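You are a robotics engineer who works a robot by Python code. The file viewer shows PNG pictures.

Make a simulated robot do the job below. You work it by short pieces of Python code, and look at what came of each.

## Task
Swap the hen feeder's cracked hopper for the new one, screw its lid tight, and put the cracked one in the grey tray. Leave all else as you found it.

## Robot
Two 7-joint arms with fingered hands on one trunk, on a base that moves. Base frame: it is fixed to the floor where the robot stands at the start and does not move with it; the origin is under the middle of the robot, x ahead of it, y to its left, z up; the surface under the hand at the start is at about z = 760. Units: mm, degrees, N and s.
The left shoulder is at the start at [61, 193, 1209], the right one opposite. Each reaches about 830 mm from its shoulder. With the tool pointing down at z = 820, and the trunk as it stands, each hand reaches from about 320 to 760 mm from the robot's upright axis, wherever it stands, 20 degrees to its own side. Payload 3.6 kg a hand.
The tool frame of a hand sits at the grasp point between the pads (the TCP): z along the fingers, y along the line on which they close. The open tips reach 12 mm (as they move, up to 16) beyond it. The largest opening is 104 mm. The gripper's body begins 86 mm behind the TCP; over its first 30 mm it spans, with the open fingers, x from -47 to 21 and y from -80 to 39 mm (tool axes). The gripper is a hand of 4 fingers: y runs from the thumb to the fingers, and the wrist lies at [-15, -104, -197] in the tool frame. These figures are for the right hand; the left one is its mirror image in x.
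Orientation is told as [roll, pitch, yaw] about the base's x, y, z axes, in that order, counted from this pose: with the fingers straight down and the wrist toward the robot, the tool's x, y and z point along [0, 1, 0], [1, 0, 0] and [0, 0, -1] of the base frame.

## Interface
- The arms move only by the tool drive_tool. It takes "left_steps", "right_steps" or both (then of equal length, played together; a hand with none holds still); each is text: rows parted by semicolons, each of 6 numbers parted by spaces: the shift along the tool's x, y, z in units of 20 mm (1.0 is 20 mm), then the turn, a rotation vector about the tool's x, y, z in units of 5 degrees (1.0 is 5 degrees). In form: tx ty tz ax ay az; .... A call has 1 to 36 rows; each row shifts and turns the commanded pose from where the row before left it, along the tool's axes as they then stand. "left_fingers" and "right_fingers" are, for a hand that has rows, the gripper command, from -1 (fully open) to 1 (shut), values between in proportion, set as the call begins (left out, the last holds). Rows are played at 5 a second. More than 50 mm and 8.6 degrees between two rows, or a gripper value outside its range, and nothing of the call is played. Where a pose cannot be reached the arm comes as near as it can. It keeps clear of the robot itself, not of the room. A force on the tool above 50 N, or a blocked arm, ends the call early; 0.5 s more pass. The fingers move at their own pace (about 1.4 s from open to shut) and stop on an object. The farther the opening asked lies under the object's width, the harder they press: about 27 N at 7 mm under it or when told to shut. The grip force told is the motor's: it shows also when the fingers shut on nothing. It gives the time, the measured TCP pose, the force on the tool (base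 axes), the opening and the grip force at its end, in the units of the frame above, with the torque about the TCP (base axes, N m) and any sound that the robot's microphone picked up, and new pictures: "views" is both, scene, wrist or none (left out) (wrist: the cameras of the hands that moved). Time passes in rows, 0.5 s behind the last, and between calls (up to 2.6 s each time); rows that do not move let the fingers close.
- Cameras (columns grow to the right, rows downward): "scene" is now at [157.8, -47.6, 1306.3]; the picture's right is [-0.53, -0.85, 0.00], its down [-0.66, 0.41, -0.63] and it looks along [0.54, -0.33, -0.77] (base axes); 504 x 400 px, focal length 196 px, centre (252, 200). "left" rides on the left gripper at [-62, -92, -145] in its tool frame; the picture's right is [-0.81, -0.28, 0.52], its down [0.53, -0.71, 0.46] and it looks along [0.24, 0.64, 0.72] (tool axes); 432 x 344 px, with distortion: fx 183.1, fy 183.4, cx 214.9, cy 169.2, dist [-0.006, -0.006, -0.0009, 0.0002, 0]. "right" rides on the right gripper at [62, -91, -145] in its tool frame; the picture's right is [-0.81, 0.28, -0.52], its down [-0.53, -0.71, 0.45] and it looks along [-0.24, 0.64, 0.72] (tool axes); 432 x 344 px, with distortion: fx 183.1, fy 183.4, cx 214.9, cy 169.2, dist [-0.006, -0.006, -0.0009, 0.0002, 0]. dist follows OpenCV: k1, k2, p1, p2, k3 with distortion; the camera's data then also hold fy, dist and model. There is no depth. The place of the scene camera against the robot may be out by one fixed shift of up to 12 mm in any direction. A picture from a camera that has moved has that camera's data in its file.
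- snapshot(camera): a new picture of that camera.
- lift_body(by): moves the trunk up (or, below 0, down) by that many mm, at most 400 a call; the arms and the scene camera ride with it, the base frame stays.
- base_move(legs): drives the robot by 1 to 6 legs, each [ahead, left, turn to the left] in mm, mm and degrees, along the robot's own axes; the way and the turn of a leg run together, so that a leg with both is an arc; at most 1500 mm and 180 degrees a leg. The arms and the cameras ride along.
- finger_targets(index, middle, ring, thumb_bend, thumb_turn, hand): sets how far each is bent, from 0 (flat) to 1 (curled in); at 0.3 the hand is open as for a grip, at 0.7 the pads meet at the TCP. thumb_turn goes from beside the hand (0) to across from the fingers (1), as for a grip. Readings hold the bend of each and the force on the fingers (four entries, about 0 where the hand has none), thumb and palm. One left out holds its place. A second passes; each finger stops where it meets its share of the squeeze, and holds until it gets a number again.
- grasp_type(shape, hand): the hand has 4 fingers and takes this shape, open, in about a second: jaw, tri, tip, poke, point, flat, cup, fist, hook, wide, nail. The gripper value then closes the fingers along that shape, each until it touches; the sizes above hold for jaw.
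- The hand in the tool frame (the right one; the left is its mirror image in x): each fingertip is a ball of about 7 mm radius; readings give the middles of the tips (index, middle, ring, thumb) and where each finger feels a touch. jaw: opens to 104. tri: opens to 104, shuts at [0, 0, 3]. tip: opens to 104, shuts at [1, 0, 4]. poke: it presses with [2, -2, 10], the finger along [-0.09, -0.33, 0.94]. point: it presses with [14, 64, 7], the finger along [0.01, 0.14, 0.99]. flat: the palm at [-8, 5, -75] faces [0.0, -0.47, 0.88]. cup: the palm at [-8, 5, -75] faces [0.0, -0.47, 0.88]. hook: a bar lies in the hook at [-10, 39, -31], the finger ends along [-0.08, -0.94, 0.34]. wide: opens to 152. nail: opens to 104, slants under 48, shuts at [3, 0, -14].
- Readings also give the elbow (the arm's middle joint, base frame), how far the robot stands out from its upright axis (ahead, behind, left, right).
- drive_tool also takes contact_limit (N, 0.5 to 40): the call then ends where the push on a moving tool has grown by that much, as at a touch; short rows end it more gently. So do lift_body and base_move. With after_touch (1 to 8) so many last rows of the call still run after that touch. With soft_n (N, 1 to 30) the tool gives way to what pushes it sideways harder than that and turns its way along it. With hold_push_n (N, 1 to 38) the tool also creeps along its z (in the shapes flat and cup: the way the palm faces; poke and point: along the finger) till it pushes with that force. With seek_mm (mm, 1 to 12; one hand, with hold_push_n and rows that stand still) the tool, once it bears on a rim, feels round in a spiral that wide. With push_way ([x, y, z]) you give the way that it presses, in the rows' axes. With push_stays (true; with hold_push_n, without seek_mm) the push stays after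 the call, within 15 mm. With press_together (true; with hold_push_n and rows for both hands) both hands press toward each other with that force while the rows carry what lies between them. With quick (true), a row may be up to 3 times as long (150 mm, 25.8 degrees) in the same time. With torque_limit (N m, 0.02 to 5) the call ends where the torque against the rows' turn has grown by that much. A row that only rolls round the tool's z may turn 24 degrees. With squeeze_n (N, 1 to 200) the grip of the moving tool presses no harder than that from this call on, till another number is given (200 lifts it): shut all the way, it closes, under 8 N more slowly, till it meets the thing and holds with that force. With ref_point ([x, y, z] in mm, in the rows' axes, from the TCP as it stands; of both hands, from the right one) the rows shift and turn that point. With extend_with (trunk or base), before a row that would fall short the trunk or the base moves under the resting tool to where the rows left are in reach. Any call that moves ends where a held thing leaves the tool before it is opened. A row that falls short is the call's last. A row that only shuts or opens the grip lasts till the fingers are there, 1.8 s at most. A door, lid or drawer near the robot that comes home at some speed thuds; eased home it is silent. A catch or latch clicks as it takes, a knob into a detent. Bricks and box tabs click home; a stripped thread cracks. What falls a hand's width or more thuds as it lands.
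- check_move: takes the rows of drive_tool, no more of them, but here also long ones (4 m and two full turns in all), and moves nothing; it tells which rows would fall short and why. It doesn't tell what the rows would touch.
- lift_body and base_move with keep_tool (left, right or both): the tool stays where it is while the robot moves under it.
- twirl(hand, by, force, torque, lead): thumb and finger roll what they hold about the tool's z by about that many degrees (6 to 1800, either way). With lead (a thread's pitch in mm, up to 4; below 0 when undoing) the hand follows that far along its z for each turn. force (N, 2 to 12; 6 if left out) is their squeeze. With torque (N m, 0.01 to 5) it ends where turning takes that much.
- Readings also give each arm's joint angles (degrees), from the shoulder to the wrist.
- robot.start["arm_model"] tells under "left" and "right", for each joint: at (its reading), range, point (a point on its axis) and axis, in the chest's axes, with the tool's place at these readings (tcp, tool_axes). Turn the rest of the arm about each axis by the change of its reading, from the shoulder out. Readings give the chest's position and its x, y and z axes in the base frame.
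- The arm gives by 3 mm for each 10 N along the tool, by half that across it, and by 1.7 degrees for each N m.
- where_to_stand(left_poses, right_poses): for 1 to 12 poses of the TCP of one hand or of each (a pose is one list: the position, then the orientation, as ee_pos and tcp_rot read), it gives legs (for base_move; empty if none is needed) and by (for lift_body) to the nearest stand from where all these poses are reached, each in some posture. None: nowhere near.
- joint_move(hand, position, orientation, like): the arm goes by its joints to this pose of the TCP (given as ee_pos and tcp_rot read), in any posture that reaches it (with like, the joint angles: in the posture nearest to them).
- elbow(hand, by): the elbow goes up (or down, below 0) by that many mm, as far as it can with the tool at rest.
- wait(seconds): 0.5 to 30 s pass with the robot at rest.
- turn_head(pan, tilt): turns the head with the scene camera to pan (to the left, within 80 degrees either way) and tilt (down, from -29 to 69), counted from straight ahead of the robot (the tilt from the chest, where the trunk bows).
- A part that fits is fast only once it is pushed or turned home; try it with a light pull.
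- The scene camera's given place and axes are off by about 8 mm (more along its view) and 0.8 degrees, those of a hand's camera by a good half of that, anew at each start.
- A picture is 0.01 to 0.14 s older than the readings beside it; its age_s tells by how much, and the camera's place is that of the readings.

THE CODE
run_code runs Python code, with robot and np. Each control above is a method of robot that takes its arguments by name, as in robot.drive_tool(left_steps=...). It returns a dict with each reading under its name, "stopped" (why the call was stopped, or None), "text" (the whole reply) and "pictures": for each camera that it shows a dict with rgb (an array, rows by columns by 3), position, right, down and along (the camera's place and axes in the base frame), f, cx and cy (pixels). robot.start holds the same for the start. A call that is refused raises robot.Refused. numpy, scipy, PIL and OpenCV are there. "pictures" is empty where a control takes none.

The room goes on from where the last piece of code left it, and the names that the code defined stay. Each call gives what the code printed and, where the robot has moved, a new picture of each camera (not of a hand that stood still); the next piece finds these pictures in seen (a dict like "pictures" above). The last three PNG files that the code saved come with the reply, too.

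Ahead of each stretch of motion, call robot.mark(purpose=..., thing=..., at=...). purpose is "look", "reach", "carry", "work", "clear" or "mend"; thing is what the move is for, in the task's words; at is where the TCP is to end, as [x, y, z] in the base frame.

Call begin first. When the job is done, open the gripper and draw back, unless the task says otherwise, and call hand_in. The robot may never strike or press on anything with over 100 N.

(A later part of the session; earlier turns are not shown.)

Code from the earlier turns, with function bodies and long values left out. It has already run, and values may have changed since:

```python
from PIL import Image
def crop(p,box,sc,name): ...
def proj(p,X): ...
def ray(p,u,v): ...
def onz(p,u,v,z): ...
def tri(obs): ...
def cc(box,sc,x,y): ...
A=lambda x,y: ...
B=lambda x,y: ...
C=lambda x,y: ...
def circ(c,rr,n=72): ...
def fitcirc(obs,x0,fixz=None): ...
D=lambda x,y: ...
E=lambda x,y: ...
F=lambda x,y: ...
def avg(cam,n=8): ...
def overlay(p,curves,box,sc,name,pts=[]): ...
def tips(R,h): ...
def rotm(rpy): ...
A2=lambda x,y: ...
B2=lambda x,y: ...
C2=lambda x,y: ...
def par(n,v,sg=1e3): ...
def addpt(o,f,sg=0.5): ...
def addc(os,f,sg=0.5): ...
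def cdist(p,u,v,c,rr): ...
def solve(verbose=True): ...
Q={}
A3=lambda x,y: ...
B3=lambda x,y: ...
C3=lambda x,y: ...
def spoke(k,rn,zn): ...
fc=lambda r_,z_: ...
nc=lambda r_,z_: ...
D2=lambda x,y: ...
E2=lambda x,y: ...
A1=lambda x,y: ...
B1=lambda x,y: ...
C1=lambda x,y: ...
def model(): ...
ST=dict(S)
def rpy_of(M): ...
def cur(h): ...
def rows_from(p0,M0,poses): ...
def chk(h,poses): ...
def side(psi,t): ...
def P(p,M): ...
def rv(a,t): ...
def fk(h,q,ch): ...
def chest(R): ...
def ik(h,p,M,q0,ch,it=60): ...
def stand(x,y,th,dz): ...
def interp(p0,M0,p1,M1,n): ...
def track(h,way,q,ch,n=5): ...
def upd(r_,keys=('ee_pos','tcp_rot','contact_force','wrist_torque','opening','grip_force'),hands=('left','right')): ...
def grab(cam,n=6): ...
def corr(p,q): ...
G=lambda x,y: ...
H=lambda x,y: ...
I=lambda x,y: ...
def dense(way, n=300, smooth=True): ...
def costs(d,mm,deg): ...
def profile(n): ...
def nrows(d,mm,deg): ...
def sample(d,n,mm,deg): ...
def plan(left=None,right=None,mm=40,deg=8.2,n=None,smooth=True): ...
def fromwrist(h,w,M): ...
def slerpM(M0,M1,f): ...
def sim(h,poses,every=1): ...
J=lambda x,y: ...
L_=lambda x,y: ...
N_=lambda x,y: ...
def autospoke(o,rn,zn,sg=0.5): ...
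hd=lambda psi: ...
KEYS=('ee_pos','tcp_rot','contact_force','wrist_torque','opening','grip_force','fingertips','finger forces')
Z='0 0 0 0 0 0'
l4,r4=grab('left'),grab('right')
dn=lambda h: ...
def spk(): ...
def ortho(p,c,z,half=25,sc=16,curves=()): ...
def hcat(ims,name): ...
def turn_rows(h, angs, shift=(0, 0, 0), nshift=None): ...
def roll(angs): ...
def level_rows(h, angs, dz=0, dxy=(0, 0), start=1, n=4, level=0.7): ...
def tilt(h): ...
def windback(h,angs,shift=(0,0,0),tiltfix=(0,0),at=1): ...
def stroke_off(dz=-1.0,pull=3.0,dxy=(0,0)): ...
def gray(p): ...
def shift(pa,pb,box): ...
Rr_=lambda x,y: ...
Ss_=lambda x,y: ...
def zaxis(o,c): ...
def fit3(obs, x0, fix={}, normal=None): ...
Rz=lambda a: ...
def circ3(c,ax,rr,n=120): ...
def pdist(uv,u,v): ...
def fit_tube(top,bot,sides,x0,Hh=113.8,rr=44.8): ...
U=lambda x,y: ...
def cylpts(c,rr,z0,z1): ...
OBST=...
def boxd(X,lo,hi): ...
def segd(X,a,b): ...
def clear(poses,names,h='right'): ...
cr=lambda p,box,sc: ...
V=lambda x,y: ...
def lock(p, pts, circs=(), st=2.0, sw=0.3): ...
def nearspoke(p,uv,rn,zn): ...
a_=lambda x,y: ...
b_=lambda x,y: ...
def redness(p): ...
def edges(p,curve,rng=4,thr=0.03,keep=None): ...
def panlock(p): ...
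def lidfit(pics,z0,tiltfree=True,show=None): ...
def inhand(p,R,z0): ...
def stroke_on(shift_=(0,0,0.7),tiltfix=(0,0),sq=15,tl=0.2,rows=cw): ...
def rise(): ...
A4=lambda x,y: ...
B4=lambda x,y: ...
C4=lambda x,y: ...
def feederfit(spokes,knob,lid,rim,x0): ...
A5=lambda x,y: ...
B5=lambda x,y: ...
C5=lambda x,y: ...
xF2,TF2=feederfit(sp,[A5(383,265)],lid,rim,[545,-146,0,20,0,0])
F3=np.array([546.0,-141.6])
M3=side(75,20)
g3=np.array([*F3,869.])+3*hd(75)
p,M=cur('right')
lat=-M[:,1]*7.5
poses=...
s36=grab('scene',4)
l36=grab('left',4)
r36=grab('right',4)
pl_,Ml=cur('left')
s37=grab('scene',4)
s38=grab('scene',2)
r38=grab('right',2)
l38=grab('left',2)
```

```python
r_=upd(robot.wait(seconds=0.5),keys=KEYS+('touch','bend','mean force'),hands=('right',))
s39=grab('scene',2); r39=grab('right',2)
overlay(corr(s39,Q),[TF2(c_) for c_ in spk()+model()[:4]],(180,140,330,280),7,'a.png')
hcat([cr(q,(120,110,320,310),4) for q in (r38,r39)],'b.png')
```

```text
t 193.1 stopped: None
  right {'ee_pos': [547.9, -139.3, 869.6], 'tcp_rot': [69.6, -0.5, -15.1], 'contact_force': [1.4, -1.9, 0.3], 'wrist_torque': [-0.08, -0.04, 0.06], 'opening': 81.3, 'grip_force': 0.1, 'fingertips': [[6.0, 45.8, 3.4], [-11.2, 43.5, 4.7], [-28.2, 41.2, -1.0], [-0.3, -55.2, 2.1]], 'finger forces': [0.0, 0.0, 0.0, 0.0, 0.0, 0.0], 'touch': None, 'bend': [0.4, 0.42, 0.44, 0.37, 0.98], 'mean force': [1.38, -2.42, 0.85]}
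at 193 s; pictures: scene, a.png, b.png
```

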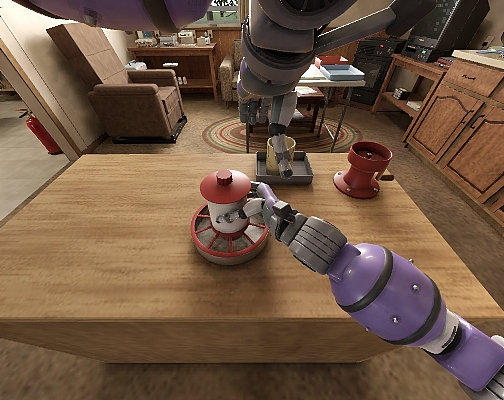

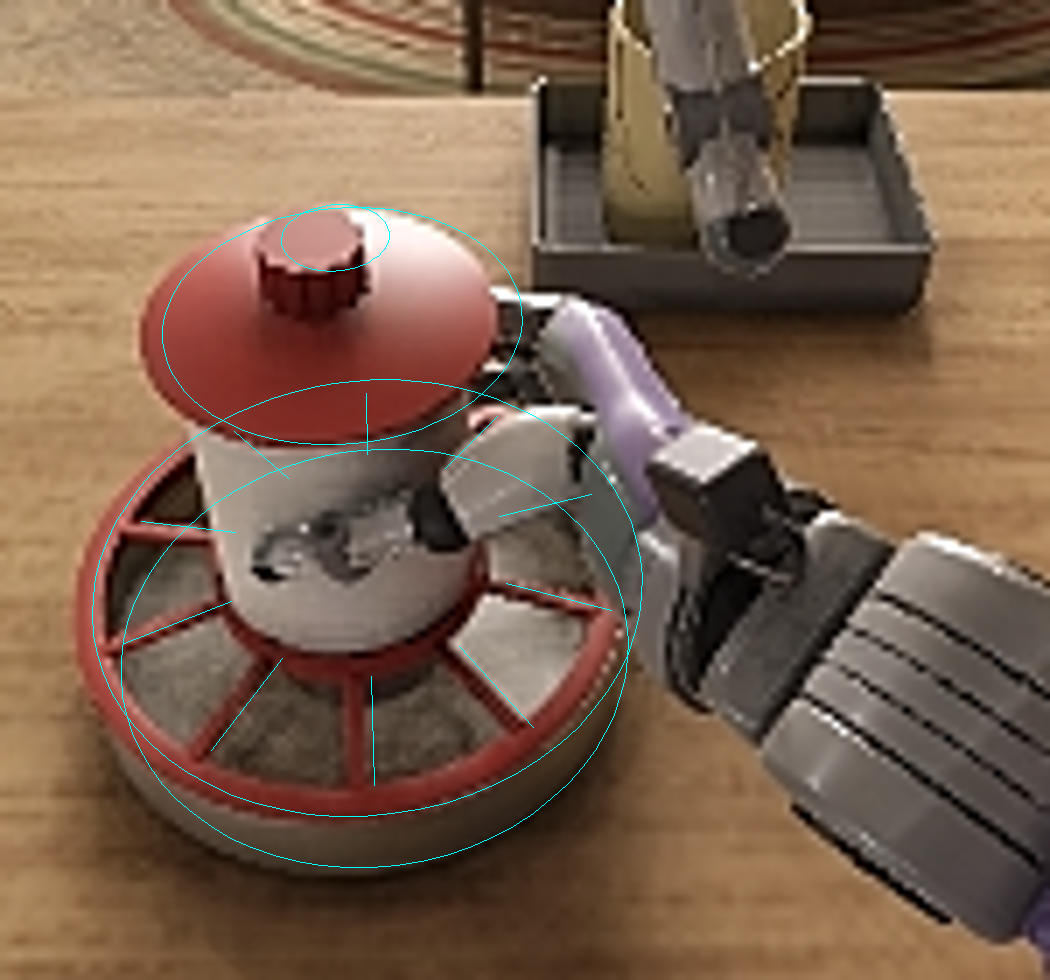

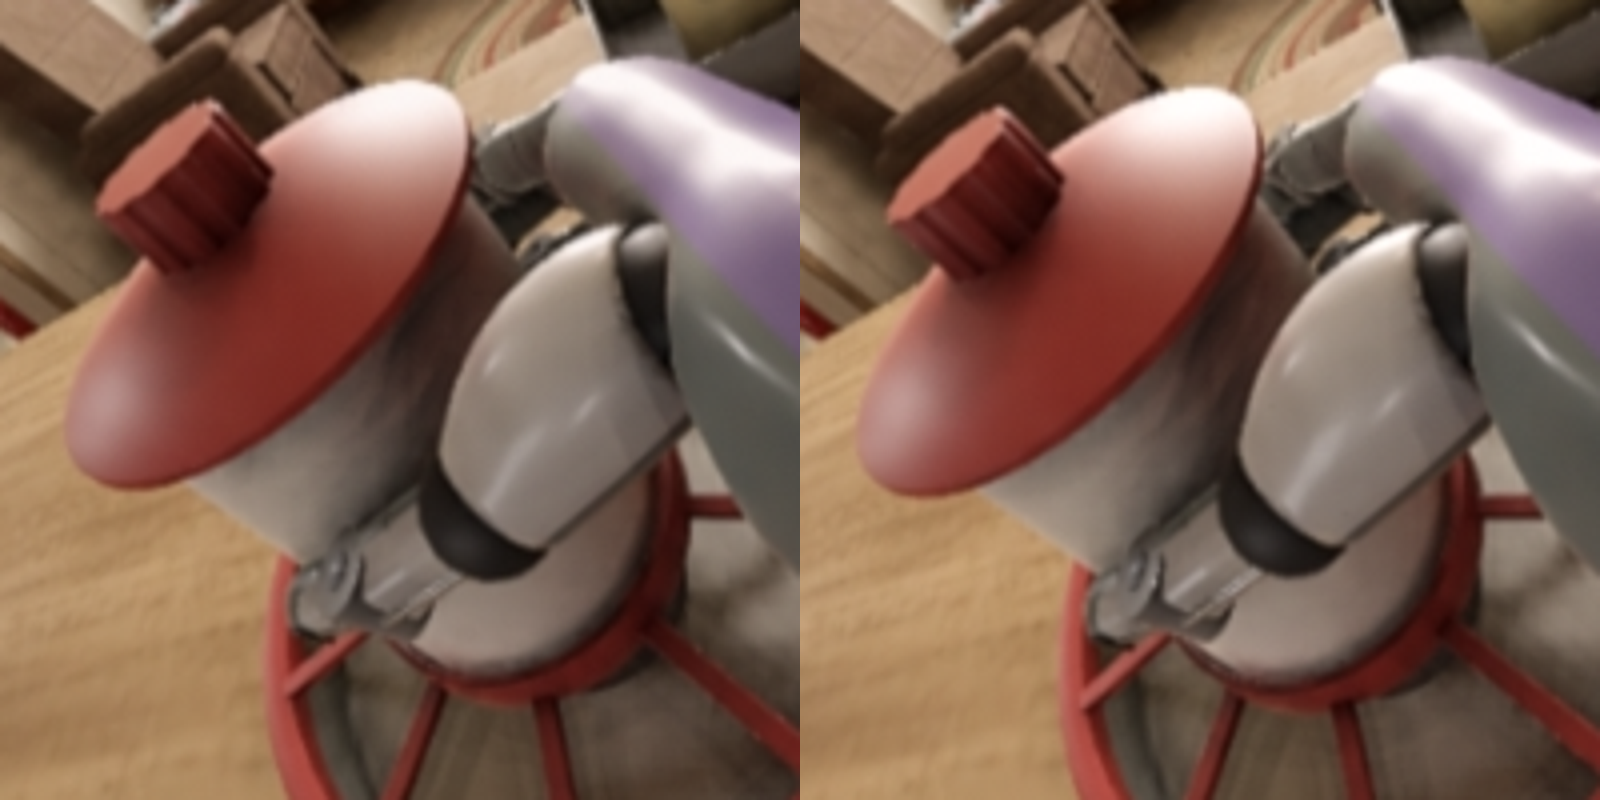

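```python
p,M=cur('right'); Mp=side(50,20)
way=[(p-M[:,1]*3-M[:,2]*12,M),(p-M[:,1]*3-M[:,2]*75,M),([528,-305,925],side(62,20)),([540,-400,940],Mp)]
OBST['feed']=np.concatenate([cylpts([543,-134],45,818,920),circ([543,-134,922],54),circ([543,-134,807],100)])
_,pp=plan(None,way,mm=32); clear(pp['right'],['feed','mill'])
rows=';'.join([Z]*2)+';'+rows_from(p,M,pp['right'])
t=robot.check_move(right_steps=rows)['text']; print(t)
if t.startswith('every row'):
    robot.mark(purpose='mend',thing='draw the right hand back from the feeder',at=[540,-400,940])
    r_=upd(robot.drive_tool(right_steps=rows,right_fingers=-1),keys=KEYS+('bend',),hands=('right',))
    r_=upd(robot.grasp_type(shape='tri',hand='left'),keys=KEYS+('bend',),hands=('left',))
    s40=grab('scene',6); r40=grab('right',6); l40=grab('left',6)
    crop(s40,(180,150,300,275),9,'a.png'); crop(l40,(170,160,310,310),8,'b.png'); crop(r40,(60,130,260,300),6,'c.png')
```

```text
1 [ 542. -150.  874.] [ 58.  30. -47. 116.   9. -39. 109.] 0.0 {'feed': 2, 'mill': 236}
2 [ 534. -171.  883.] [ 56.  34. -45. 120.  12. -39. 108.] 0.0 {'feed': 9, 'mill': 224}
3 [ 527. -197.  893.] [ 55.  39. -42. 123.  15. -38. 107.] 0.0 {'feed': 18, 'mill': 209}
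4 [ 527. -224.  902.] [ 52.  42. -38. 126.  16. -39. 108.] 0.0 {'feed': 31, 'mill': 194}
5 [ 527. -252.  911.] [ 49.  44. -33. 129.  16. -41. 109.] 0.0 {'feed': 47, 'mill': 181}
6 [ 527. -279.  919.] [ 45.  46. -28. 131.  16. -43. 111.] 0.0 {'feed': 68, 'mill': 164}
7 [ 528. -307.  925.] [ 41.  47. -23. 132.  16. -44. 112.] 0.0 {'feed': 89, 'mill': 150}
8 [ 530. -335.  931.] [ 38.  49. -17. 133.  17. -45. 112.] 0.0 {'feed': 110, 'mill': 138}
9 [ 534. -363.  936.] [ 35.  49. -12. 134.  17. -45. 113.] 0.0 {'feed': 132, 'mill': 122}
10 [ 538. -387.  939.] [ 32.  49.  -8. 133.  18. -46. 112.] 0.0 {'feed': 151, 'mill': 105}
11 [ 540. -400.  940.] [ 31.  48.  -5. 133.  19. -46. 111.] 0.0 {'feed': 161, 'mill': 96}
every row is in reach
right fingertips at the last pose, as now bent (base frame): [[579.0, -424.0, 942.0], [574.0, -426.0, 925.0], [565.0, -432.0, 911.0], [499.0, -362.0, 937.0]]
t 201.2 stopped: None
  right {'ee_pos': [540.6, -399.8, 938.3], 'tcp_rot': [70.4, 0.5, -39.9], 'contact_force': [0.4, 0.7, 0.1], 'wrist_torque': [0.02, 0.0, -0.04], 'opening': 96.2, 'grip_force': 0.1, 'fingertips': [[6.3, 58.2, 2.8], [-10.8, 58.7, 2.8], [-27.7, 59.7, 0.1], [0.3, -58.8, 0.9]], 'finger forces': [0.1, 0.0, 0.1, 0.0, 0.0, 0.0], 'bend': [0.3, 0.3, 0.3, 0.35, 0.97]}
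  | right joints allow a turn about the tool's z of: [100.0, -350.0]
t 202.1 stopped: None
  left {'ee_pos': [506.1, -221.1, 1029.1], 'tcp_rot': [0.0, 0.1, 10.9], 'contact_force': [0.2, -0.4, 0.0], 'wrist_torque': [0.01, 0.01, 0.0], 'opening': 103.8, 'grip_force': 0.1, 'fingertips': [[-8.0, 60.2, 1.9], [9.1, 62.4, 1.5], [25.6, -7.4, -52.8], [-2.0, -61.7, 1.0]], 'finger forces': [0.1, 0.1, 0.0, 0.1, 0.0, 0.0], 'bend': [0.29, 0.28, 0.93, 0.28, 0.96]}
at 203 s; pictures: scene, right, left, a.png, b.png, c.png
```

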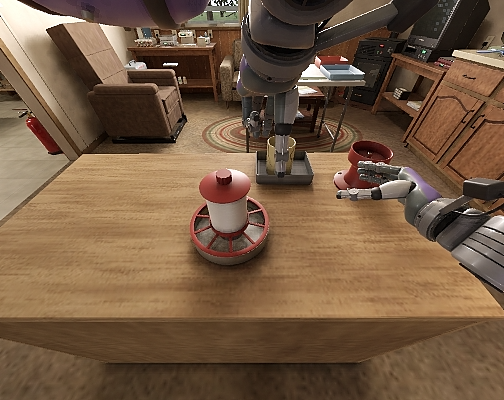

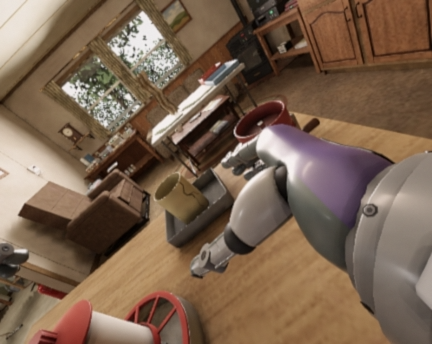

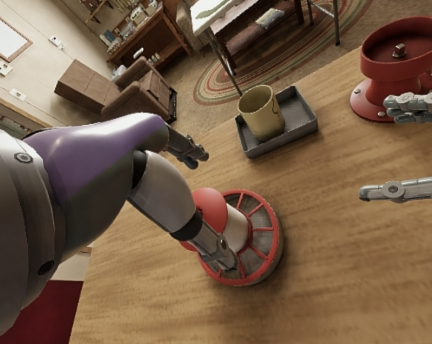

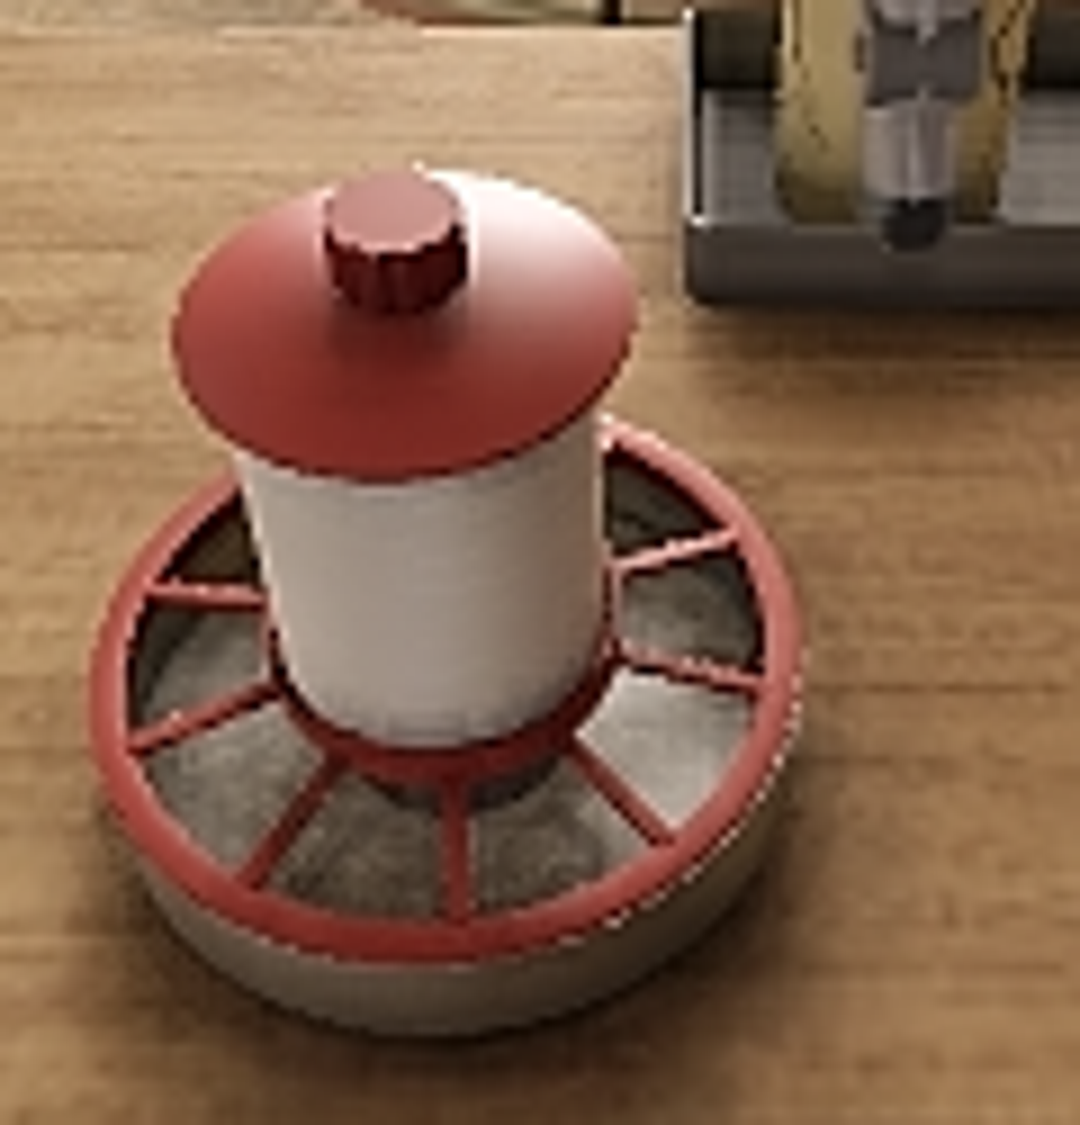

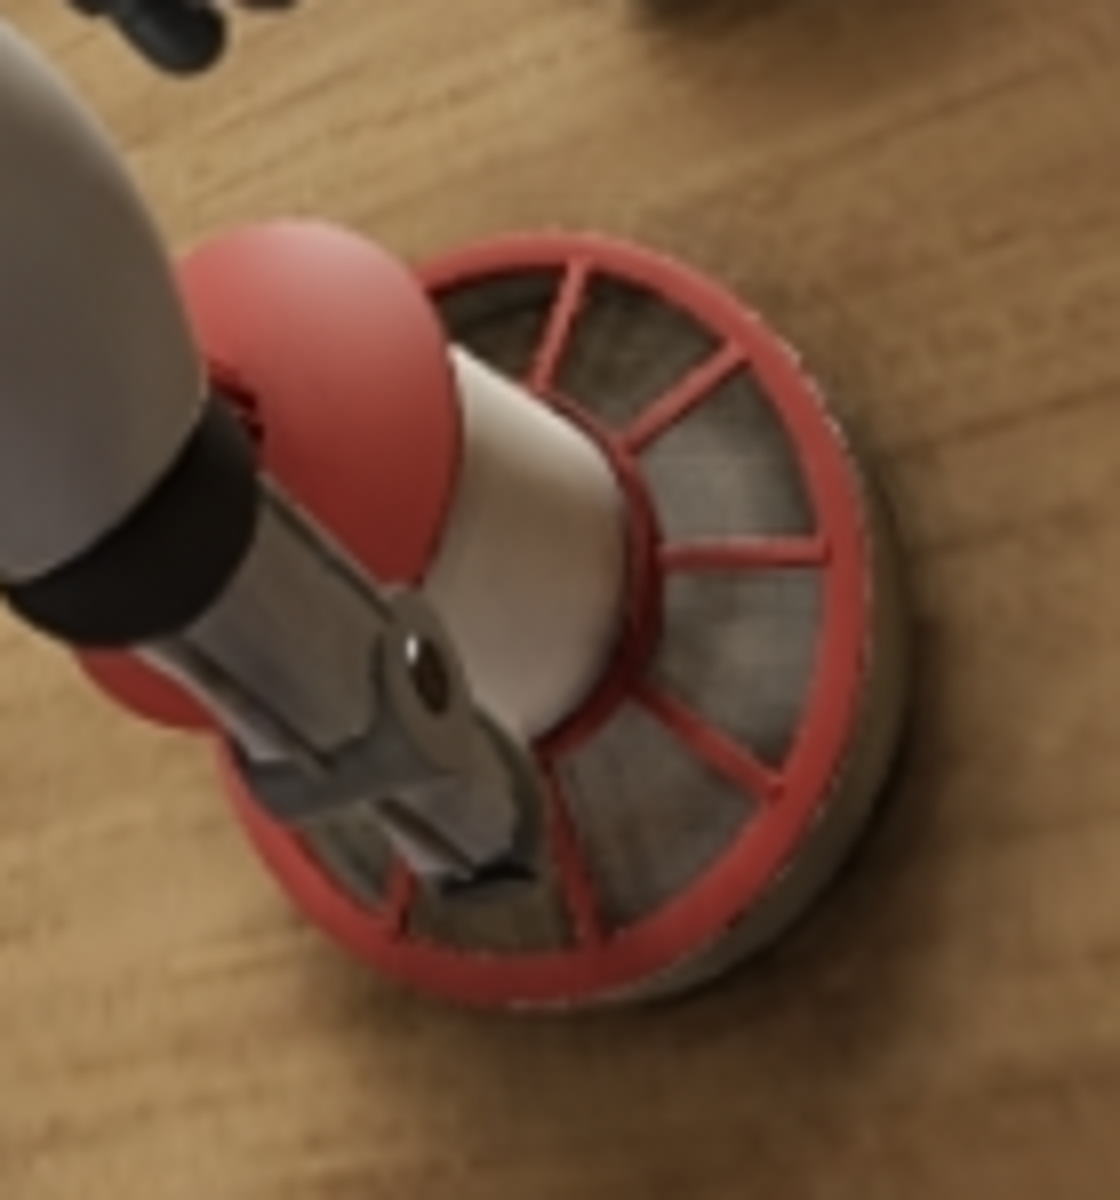

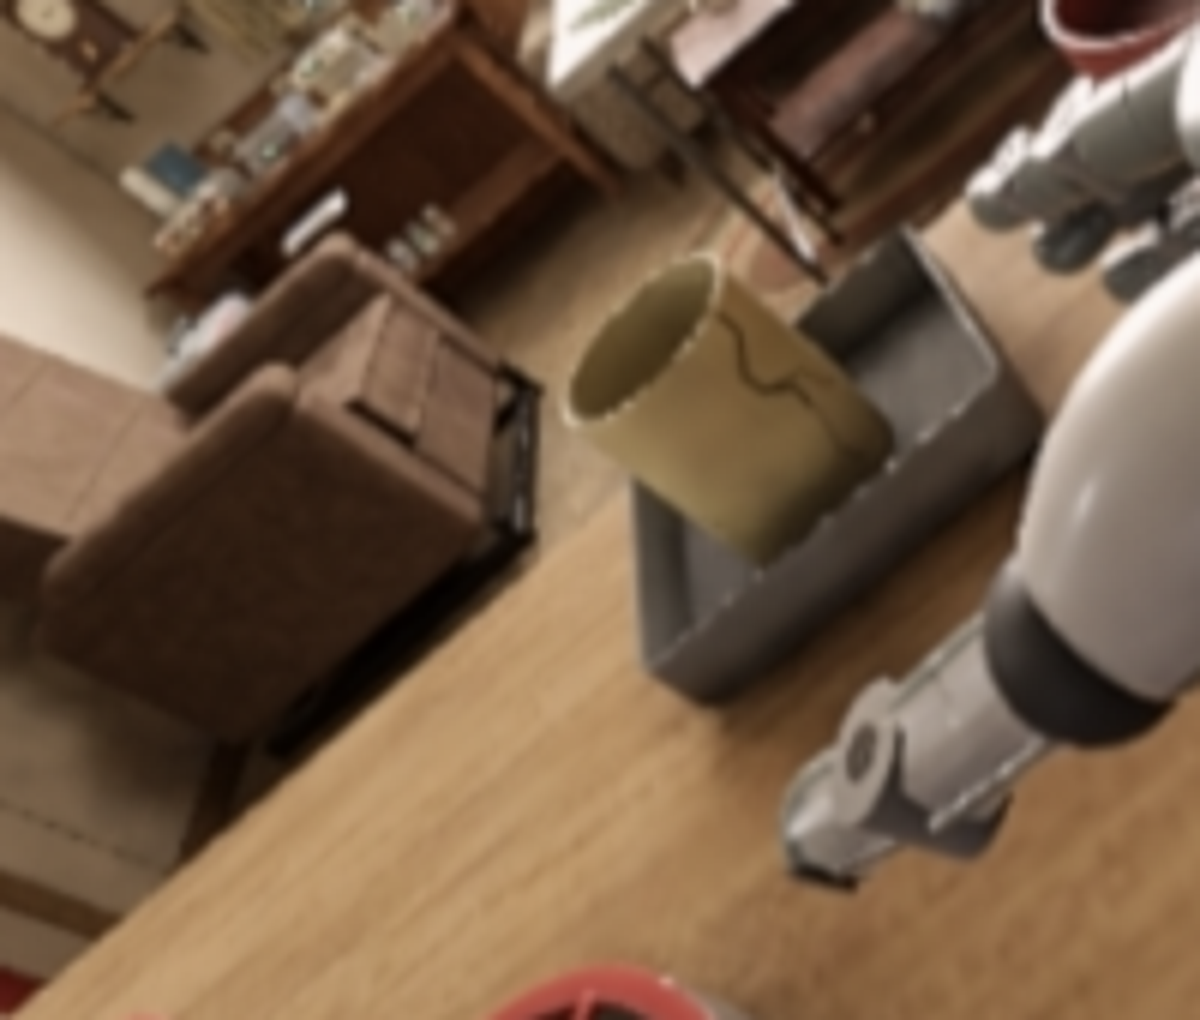

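```python
A6=lambda x,y:(s40,180+x/9,150+y/9); C6=lambda x,y:(l40,170+x/8,160+y/8)
sp=[A6(*a) for a in [(150,592),(132,742),(250,882),(460,918),(668,838),(760,686),(735,535)]]+[C6(*a) for a in [(580,262),(738,352),(824,549),(775,790),(590,945),(392,932)]]
lid=[A6(*a) for a in [(171,335),(220,235),(235,445),(390,483),(570,430),(640,310),(575,205)]]+[C6(*a) for a in [(200,245),(300,220),(410,272),(462,410),(430,570),(110,700),(190,729)]]
rim=[A6(*a) for a in [(88,700),(160,530),(170,880),(440,965),(720,840),(803,650),(720,478)]]+[C6(*a) for a in [(550,229),(750,312),(868,580),(770,885),(540,1005),(300,895)]]
xF3,TF3=feederfit(sp,[A6(393,210)],lid,rim,[543,-132,0,23,0,0])
F4=xF3[:2]
p,M=cur('left'); Mk=rotm([0,0,15]); K4=np.array([*F4,949.5])
st,pp=plan([([*(F4+[-3,-8]),1000],Mk),([*F4,975],Mk),(K4,Mk)],None,mm=22)
print(robot.check_move(**st)['text'])
robot.mark(purpose='mend',thing="the lid's knob, to lift the feeder back",at=list(K4))
r_=upd(robot.drive_tool(**st,left_fingers=0.0),keys=KEYS+('bend',),hands=('left',))
s41=grab('scene',6); l41=grab('left',6); ST41=dict(ST)
overlay(corr(l41,Q),[TF3(c_) for c_ in spk()+model()[:3]],(165,140,350,320),6,'a.png',tips(ST,'left'))
print('lid in hand',inhand(l41,ST41,922))
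```

```text
x,y,dz,turn,tilt [ 5.418e+02 -1.353e+02  1.400e+00  2.440e+01  4.000e-01 -4.000e-01] rms 0.51 moved [28.  78.7] 83.5
every row is in reach
left fingertips at the last pose, as now bent (base frame): [[601.0, -127.0, 948.0], [597.0, -111.0, 947.0], [529.0, -113.0, 1005.0], [484.0, -150.0, 948.0]]
t 207.6 stopped: None
  left {'ee_pos': [541.7, -134.8, 949.4], 'tcp_rot': [0.1, -0.1, 15.0], 'contact_force': [-1.4, 0.9, 0.2], 'wrist_torque': [0.01, -0.02, -0.01], 'opening': 52.0, 'grip_force': 0.0, 'fingertips': [[-7.2, 32.9, 3.7], [9.6, 33.0, 4.9], [25.6, -7.4, -54.9], [-0.4, -33.4, 2.3]], 'finger forces': [0.0, 0.0, 0.0, 0.0, 0.0, 0.1], 'bend': [0.49, 0.5, 0.95, 0.5, 1.0]}
  | left joints allow a turn about the tool's z of: [220.0, -120.0]
lid in hand [ 0.1  1.4 27.5]
at 208 s; pictures: scene, left, a.png
```

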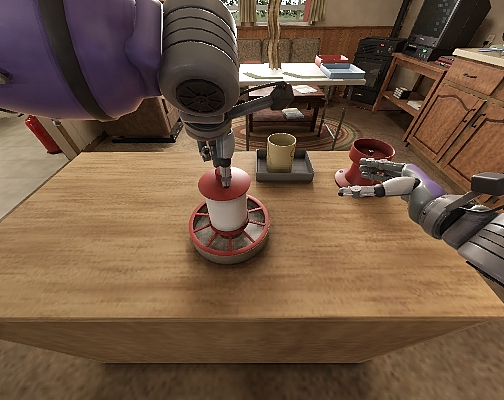

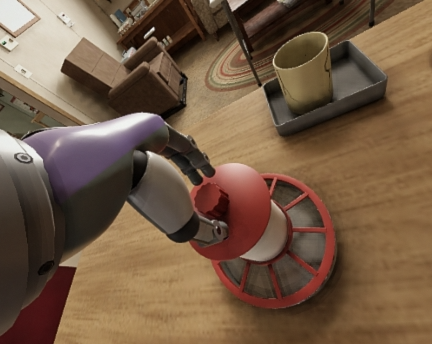

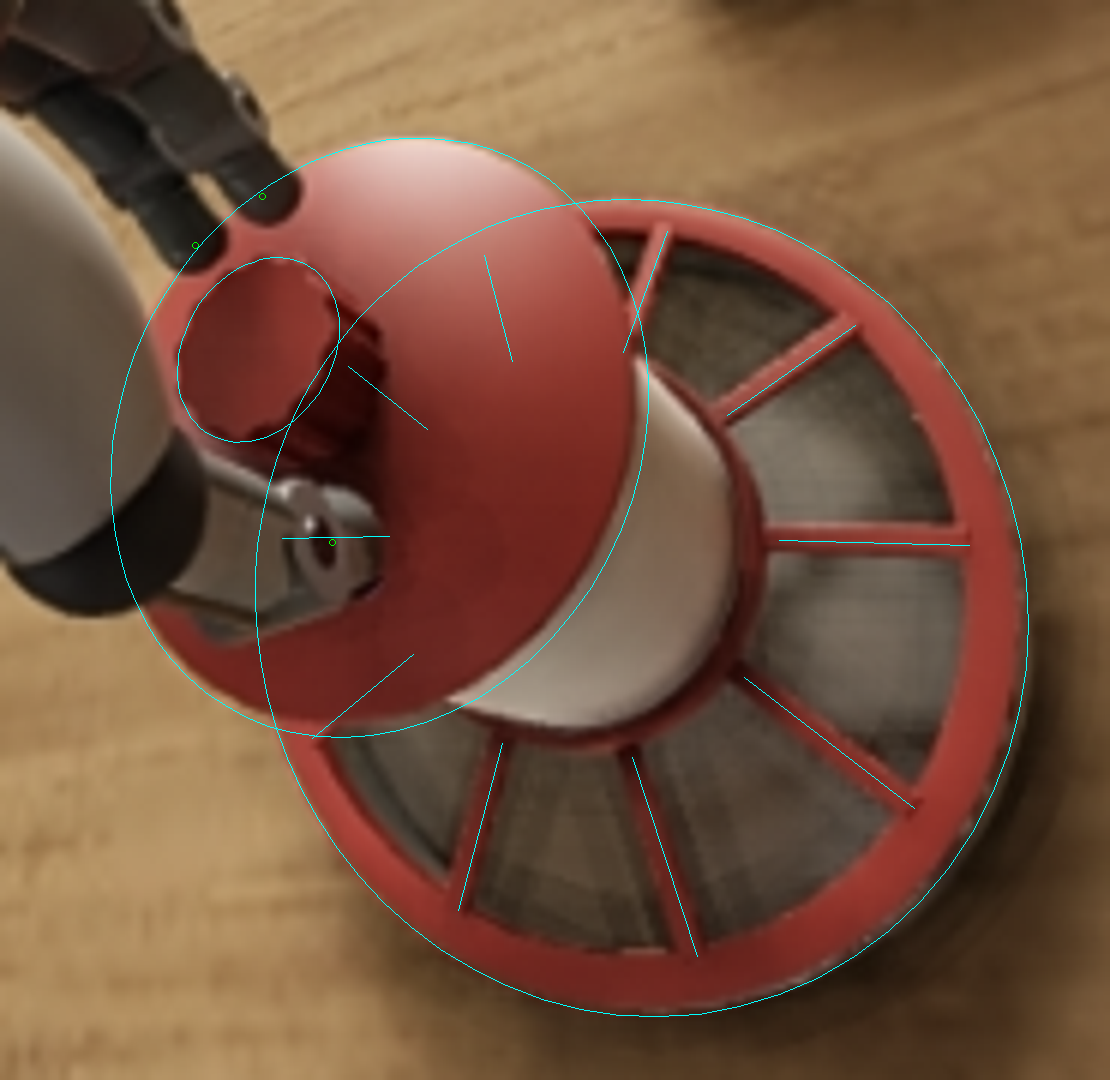

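```python
r_=upd(robot.drive_tool(left_steps='0 0.1 0 0 0 0;'+';'.join([Z]*6),left_fingers=1,squeeze_n=16),keys=KEYS+('bend','touch'),hands=('left',))
s42=grab('scene',3); l42=grab('left',3); ST42=dict(ST)
overlay(corr(l42,Q),[TF3(c_) for c_ in spk()+model()[:3]],(165,140,350,320),5,'a.png',tips(ST,'left'))
```

```text
t 212.4 stopped: None
  left {'ee_pos': [544.4, -135.3, 948.9], 'tcp_rot': [0.1, -0.1, 15.0], 'contact_force': [1.2, -1.7, -0.7], 'wrist_torque': [-0.03, 0.0, -0.01], 'opening': 25.4, 'grip_force': 9.9, 'fingertips': [[-9.4, 16.7, 4.4], [8.3, 18.0, 4.6], [25.1, -7.0, -57.0], [0.5, -22.3, 2.8]], 'finger forces': [2.0, 2.6, 0.1, 0.0, 4.3, 0.0], 'bend': [0.62, 0.62, 0.96, 0.59, 1.0], 'touch': [[-5.3, 12.3, 4.4], [6.6, 12.0, 4.1], None, [0.9, -16.8, 3.0]]}
  | left joints allow a turn about the tool's z of: [220.0, -120.0]
at 213 s; pictures: scene, left, a.png
```

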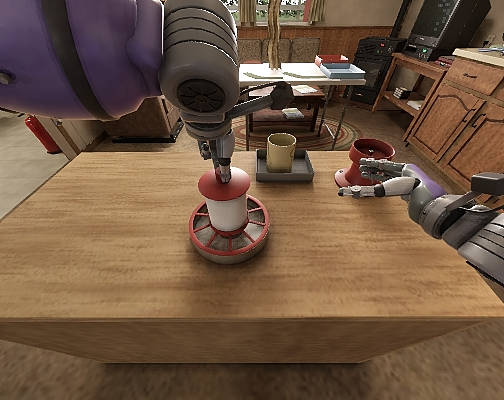

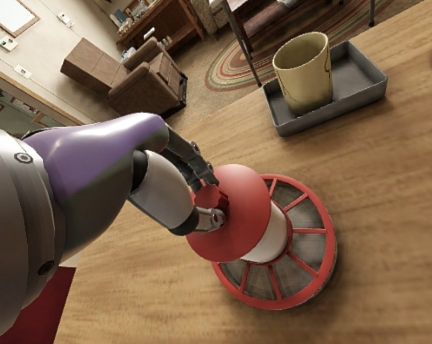

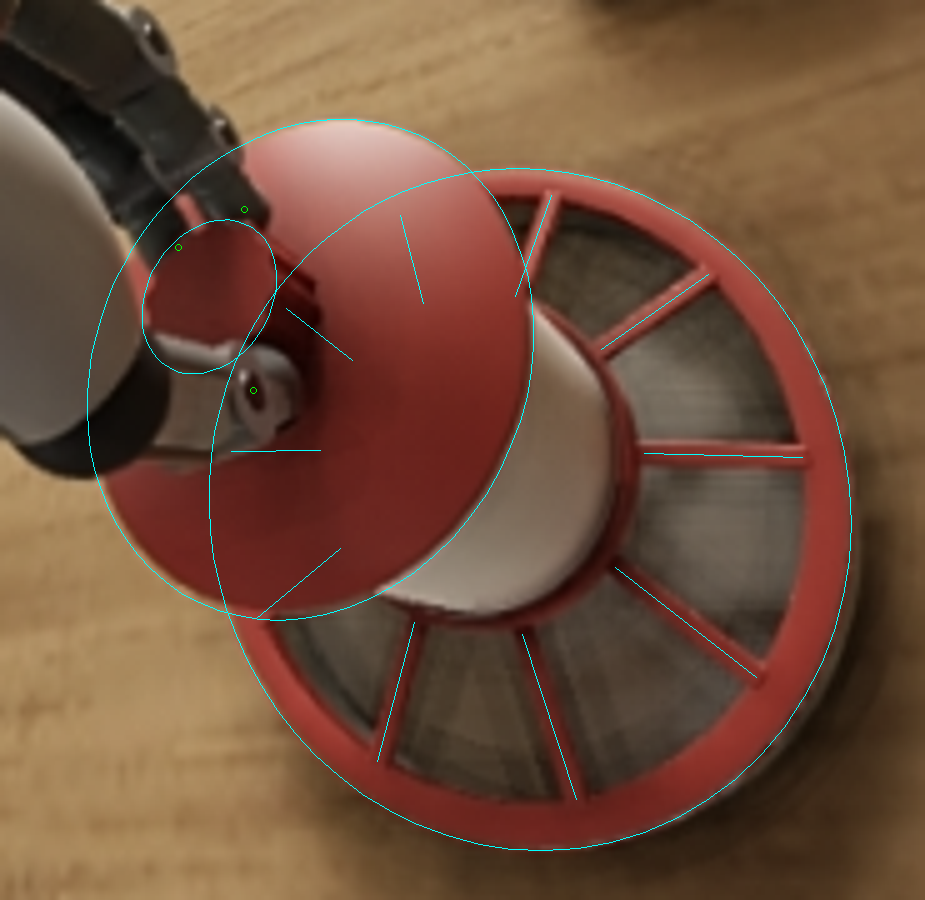

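```python
p,M=cur('left')
robot.mark(purpose='mend',thing='lift the feeder just off the counter',at=list(p+[0,0,10]))
r_=upd(robot.drive_tool(left_steps=rows_from(p,M,[(p+[0,0,d],M) for d in (0,0,0,1.5,4,7,10)])),keys=KEYS,hands=('left',))
l43=grab('left',3); ST43=dict(ST); s43=grab('scene',3)
print('lid in hand',inhand(l42,ST42,922),inhand(l43,ST43,930))
hcat([cr(q,(180,150,300,275),5) for q in (s42,s43)],'a.png')
```

```text
t 215.4 stopped: None
  left {'ee_pos': [544.1, -133.1, 960.7], 'tcp_rot': [0.1, -0.1, 15.0], 'contact_force': [0.3, -0.8, -8.3], 'wrist_torque': [-0.05, -0.02, 0.01], 'opening': 22.3, 'grip_force': 16.6, 'fingertips': [[-7.9, 15.9, 3.9], [9.0, 17.2, 4.1], [24.9, -5.0, -65.0], [0.4, -21.4, 2.4]], 'finger forces': [6.0, 7.3, 0.0, 0.1, 12.9, 0.0]}
  | left joints allow a turn about the tool's z of: [220.0, -120.0]
lid in hand [-0.5 -2.5 25.2] [ 0.7 -1.  29.6]
at 216 s; pictures: scene, left, a.png
```

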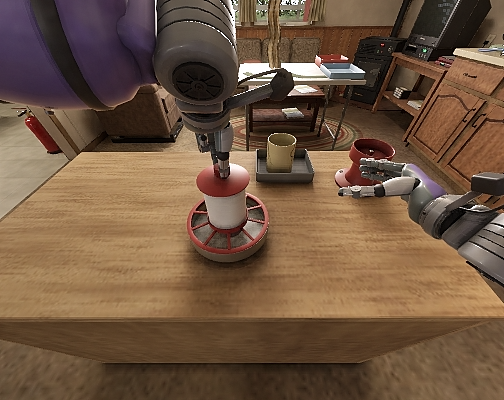

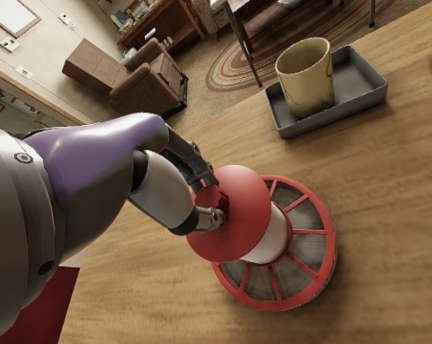

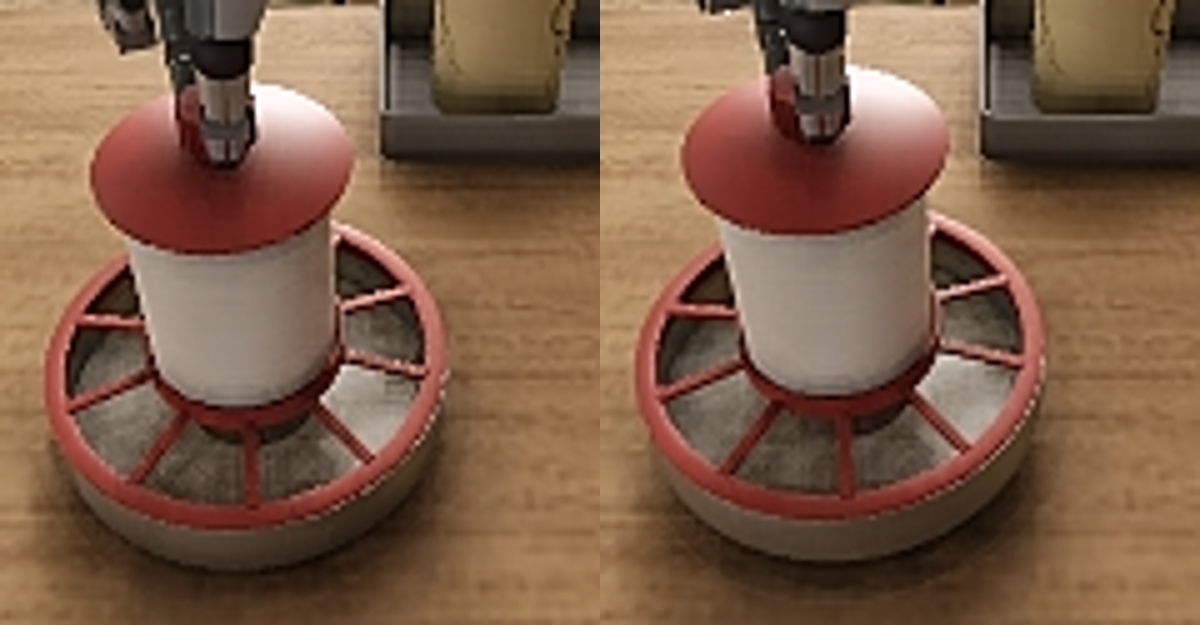

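```python
p,M=cur('left'); Mh=Rz(-24.4)@M; ph=p+[-28.4,-80,0]
robot.mark(purpose='mend',thing='carry the feeder back to its place',at=list(ph-[0,0,11]))
st,pp=plan([(ph,Mh)],None,mm=14,deg=4)
r_=upd(robot.drive_tool(**st),keys=KEYS[:6],hands=('left',))
if r_['stopped'] is None:
    p,M=cur('left')
    r_=upd(robot.drive_tool(left_steps=rows_from(p,M,[(p-[0,0,d],M) for d in (2.5,5,7,9,10.5,12,13.5)]),contact_limit=8),keys=KEYS,hands=('left',))
s44=grab('scene',4); l44=grab('left',4)
overlay(corr(s44,Q),spk()+model()[:4],(200,140,330,290),7,'a.png')
overlay(corr(l44,Q),spk()+model()[:3],(165,140,350,320),5,'b.png')
```

```text
t 217.9 stopped: None
  left {'ee_pos': [515.1, -215.3, 959.3], 'tcp_rot': [0.2, -0.1, -9.5], 'contact_force': [0.3, 0.3, -7.8], 'wrist_torque': [-0.01, -0.07, 0.0], 'opening': 22.3, 'grip_force': 16.6}
  | left joints allow a turn about the tool's z of: [200.0, -140.0]
t 220.2 stopped: stopped in row 7 (left hand): the force on the tool changed by as much as was asked; the commanded pose now lies on the row's line, as far along as the tool got
  left {'ee_pos': [515.5, -213.5, 949.7], 'tcp_rot': [0.2, -0.1, -9.4], 'contact_force': [0.1, 1.4, -4.6], 'wrist_torque': [-0.03, -0.01, -0.01], 'opening': 22.8, 'grip_force': 15.7, 'fingertips': [[-7.8, 15.2, 3.8], [9.0, 17.2, 4.1], [24.9, -5.0, -65.0], [0.8, -20.8, 2.0]], 'finger forces': [5.5, 8.4, 0.0, 0.0, 14.3, 0.0]}
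  | left joints allow a turn about the tool's z of: [200.0, -140.0]
  | stopped in row 7 (left hand): the force on the tool changed by as much as was asked; the commanded pose now lies on the row's line, as far along as the tool got
at 221 s; pictures: scene, left, a.png, b.png
```

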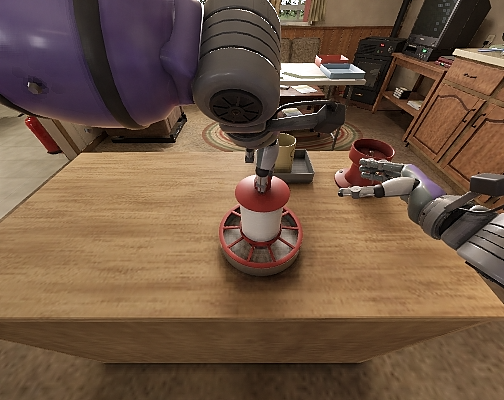

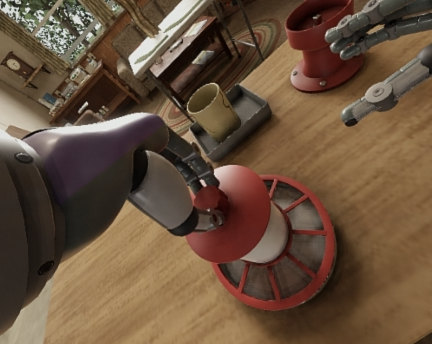

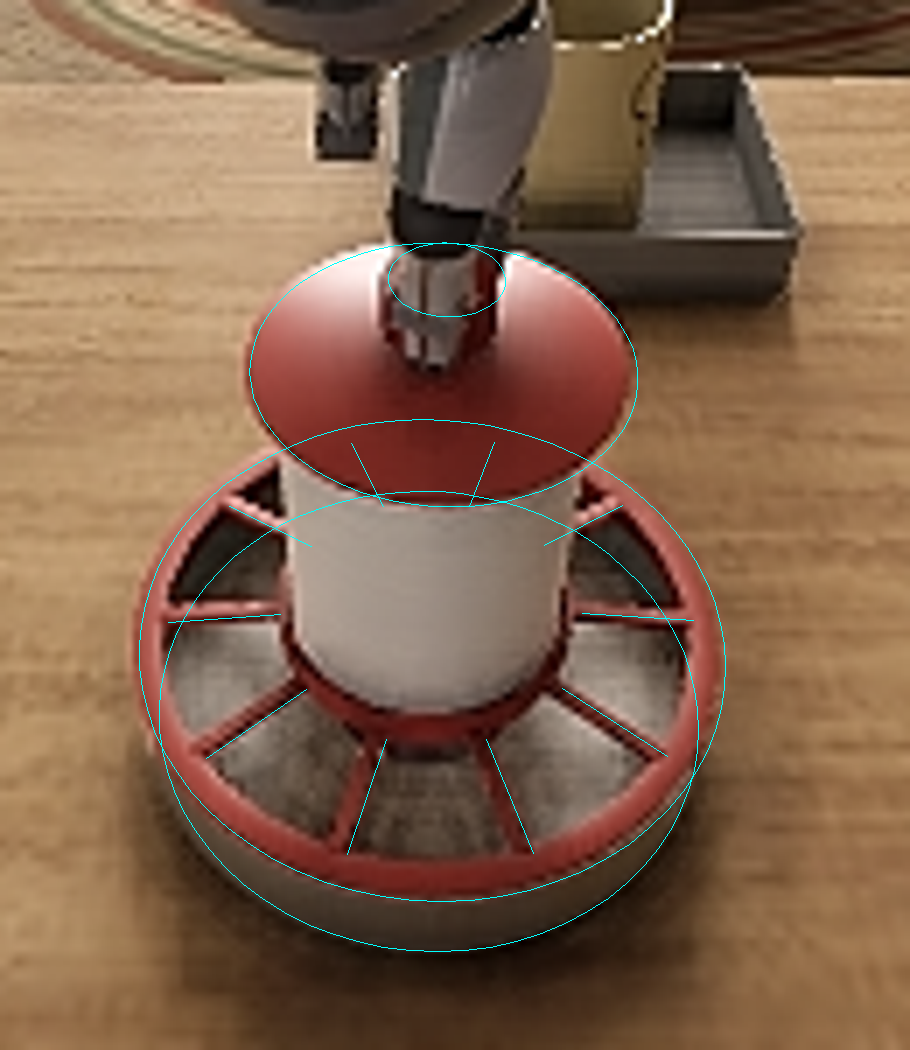

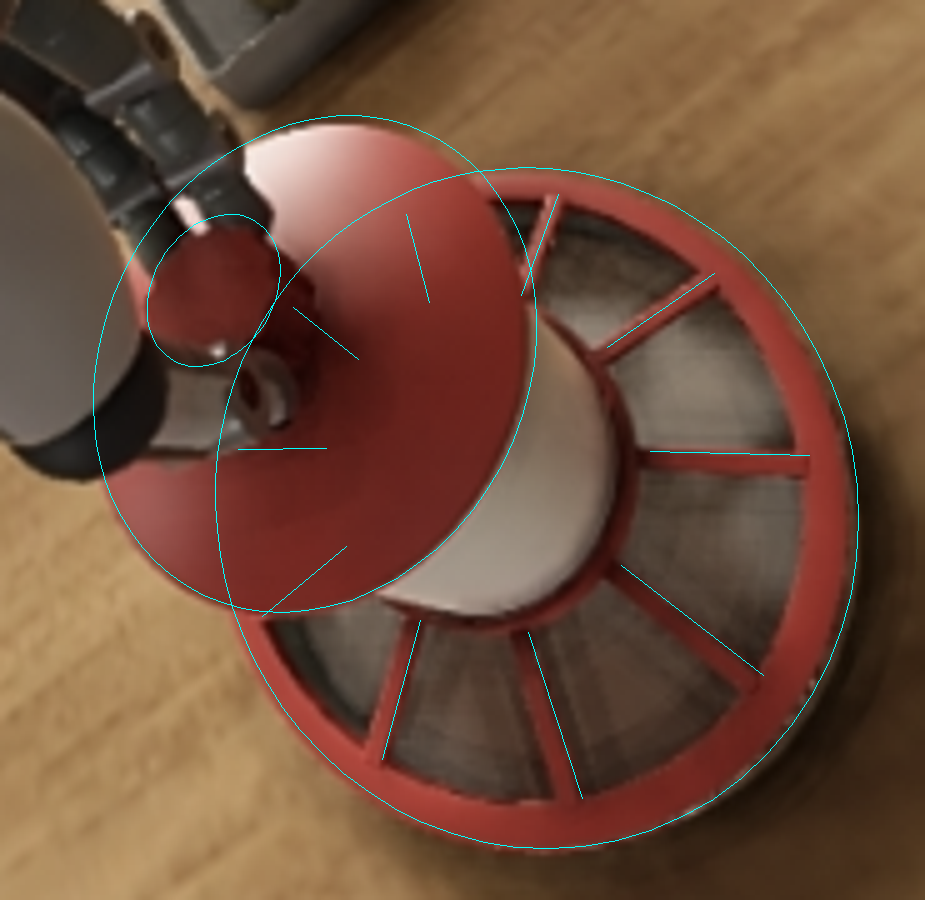

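```python
import inspect
print(Q)
s=grab('scene');l=grab('left');r=grab('right')
ims=[Image.fromarray(np.clip(p['rgb'],0,255).astype('uint8')).resize((p['rgb'].shape[1]*2,p['rgb'].shape[0]*2),Image.BICUBIC) for p in (s,l,r)]
ims[0].save('a.png');ims[1].save('b.png');ims[2].save('c.png')
```

```text
{'scene_t0': np.float64(1.0448001787375205), 'scene_w0': np.float64(-0.007024564187040631), 'scene_t1': np.float64(-2.485287783883199), 'scene_w1': np.float64(-0.23896869456981532), 'scene_t2': np.float64(23.445818682716503), 'scene_w2': np.float64(0.24106224053406924), 'left_t0': np.float64(6.59524570908757), 'left_w0': np.float64(-0.0017344224072331031), 'left_t1': np.float64(5.498356474851425), 'left_w1': np.float64(-0.42510731039195115), 'left_t2': np.float64(-3.3221095602002615), 'left_w2': np.float64(0.014543165927901211), 'right_t0': np.float64(-2.8098955475932343), 'right_w0': np.float64(-0.20319373612916328), 'right_t1': np.float64(-4.053278939141827), 'right_w1': np.float64(-0.28946203861133585), 'right_t2': np.float64(-7.971201174686731), 'right_w2': np.float64(-0.12392563114874922), 'fx': np.float64(513.8156715287439), 'fy': np.float64(-214.027464476994), 'a0': np.float64(18.099328807332157), 'rs': np.float64(90.02108205141342), 'zs': np.float64(802.80928005482), 'ri': np.float64(51.50214880512111), 'zi': np.float64(807.1021055002093), 'rrim': np.float64(99.83624316592805), 'zrim': np.float64(801.2723479098667), 'rlid': np.float64(54.208879073446084), 'zlid': np.float64(923.9410072783127), 'rk': np.float64(15.499468400413768), 'zk': np.float64(953.8181999326338), 'zkb': np.float64(936.9049970575402), 'rpan': np.float64(97.40246447458829), 'nx': np.float64(445.8864395160444), 'ny': np.float64(36.348498745528524), 'rn': np.float64(44.832974417246845), 'zn': np.float64(876.0691050817528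), 'rni': np.float64(41.63915969483059), 'zhb': np.float64(800.0), 'zt': np.float64(761.630767037467), 'ztr': np.float64(799.5746081080879), 't1x': np.float64(878.4260776154406), 't1y': np.float64(-207.40392178032457), 't2x': np.float64(877.9303310461813), 't2y': np.float64(-391.2622830466323), 't3x': np.float64(734.761551073225), 't3y': np.float64(-389.32679912959424), 't4x': np.float64(737.9529922183962), 't4y': np.float64(-206.58780739113763), 'sx': np.float64(2.2980329488136952), 'sy': np.float64(6.793519360356462), 'sz': np.float64(-0.9622697228051864), 'ox': np.float64(1.5475572395048105), 'oy': np.float64(-0.3750109469284528), 'oth': np.float64(0.07272385343258367), 'rkb': np.float64(15.766010227423058), 'zc': np.float64(812.0955095980295), 'rc': np.float64(45.64515278977199), 'rco': np.float64(51.0)}
at 224 s; pictures: a.png, b.png, c.png
```

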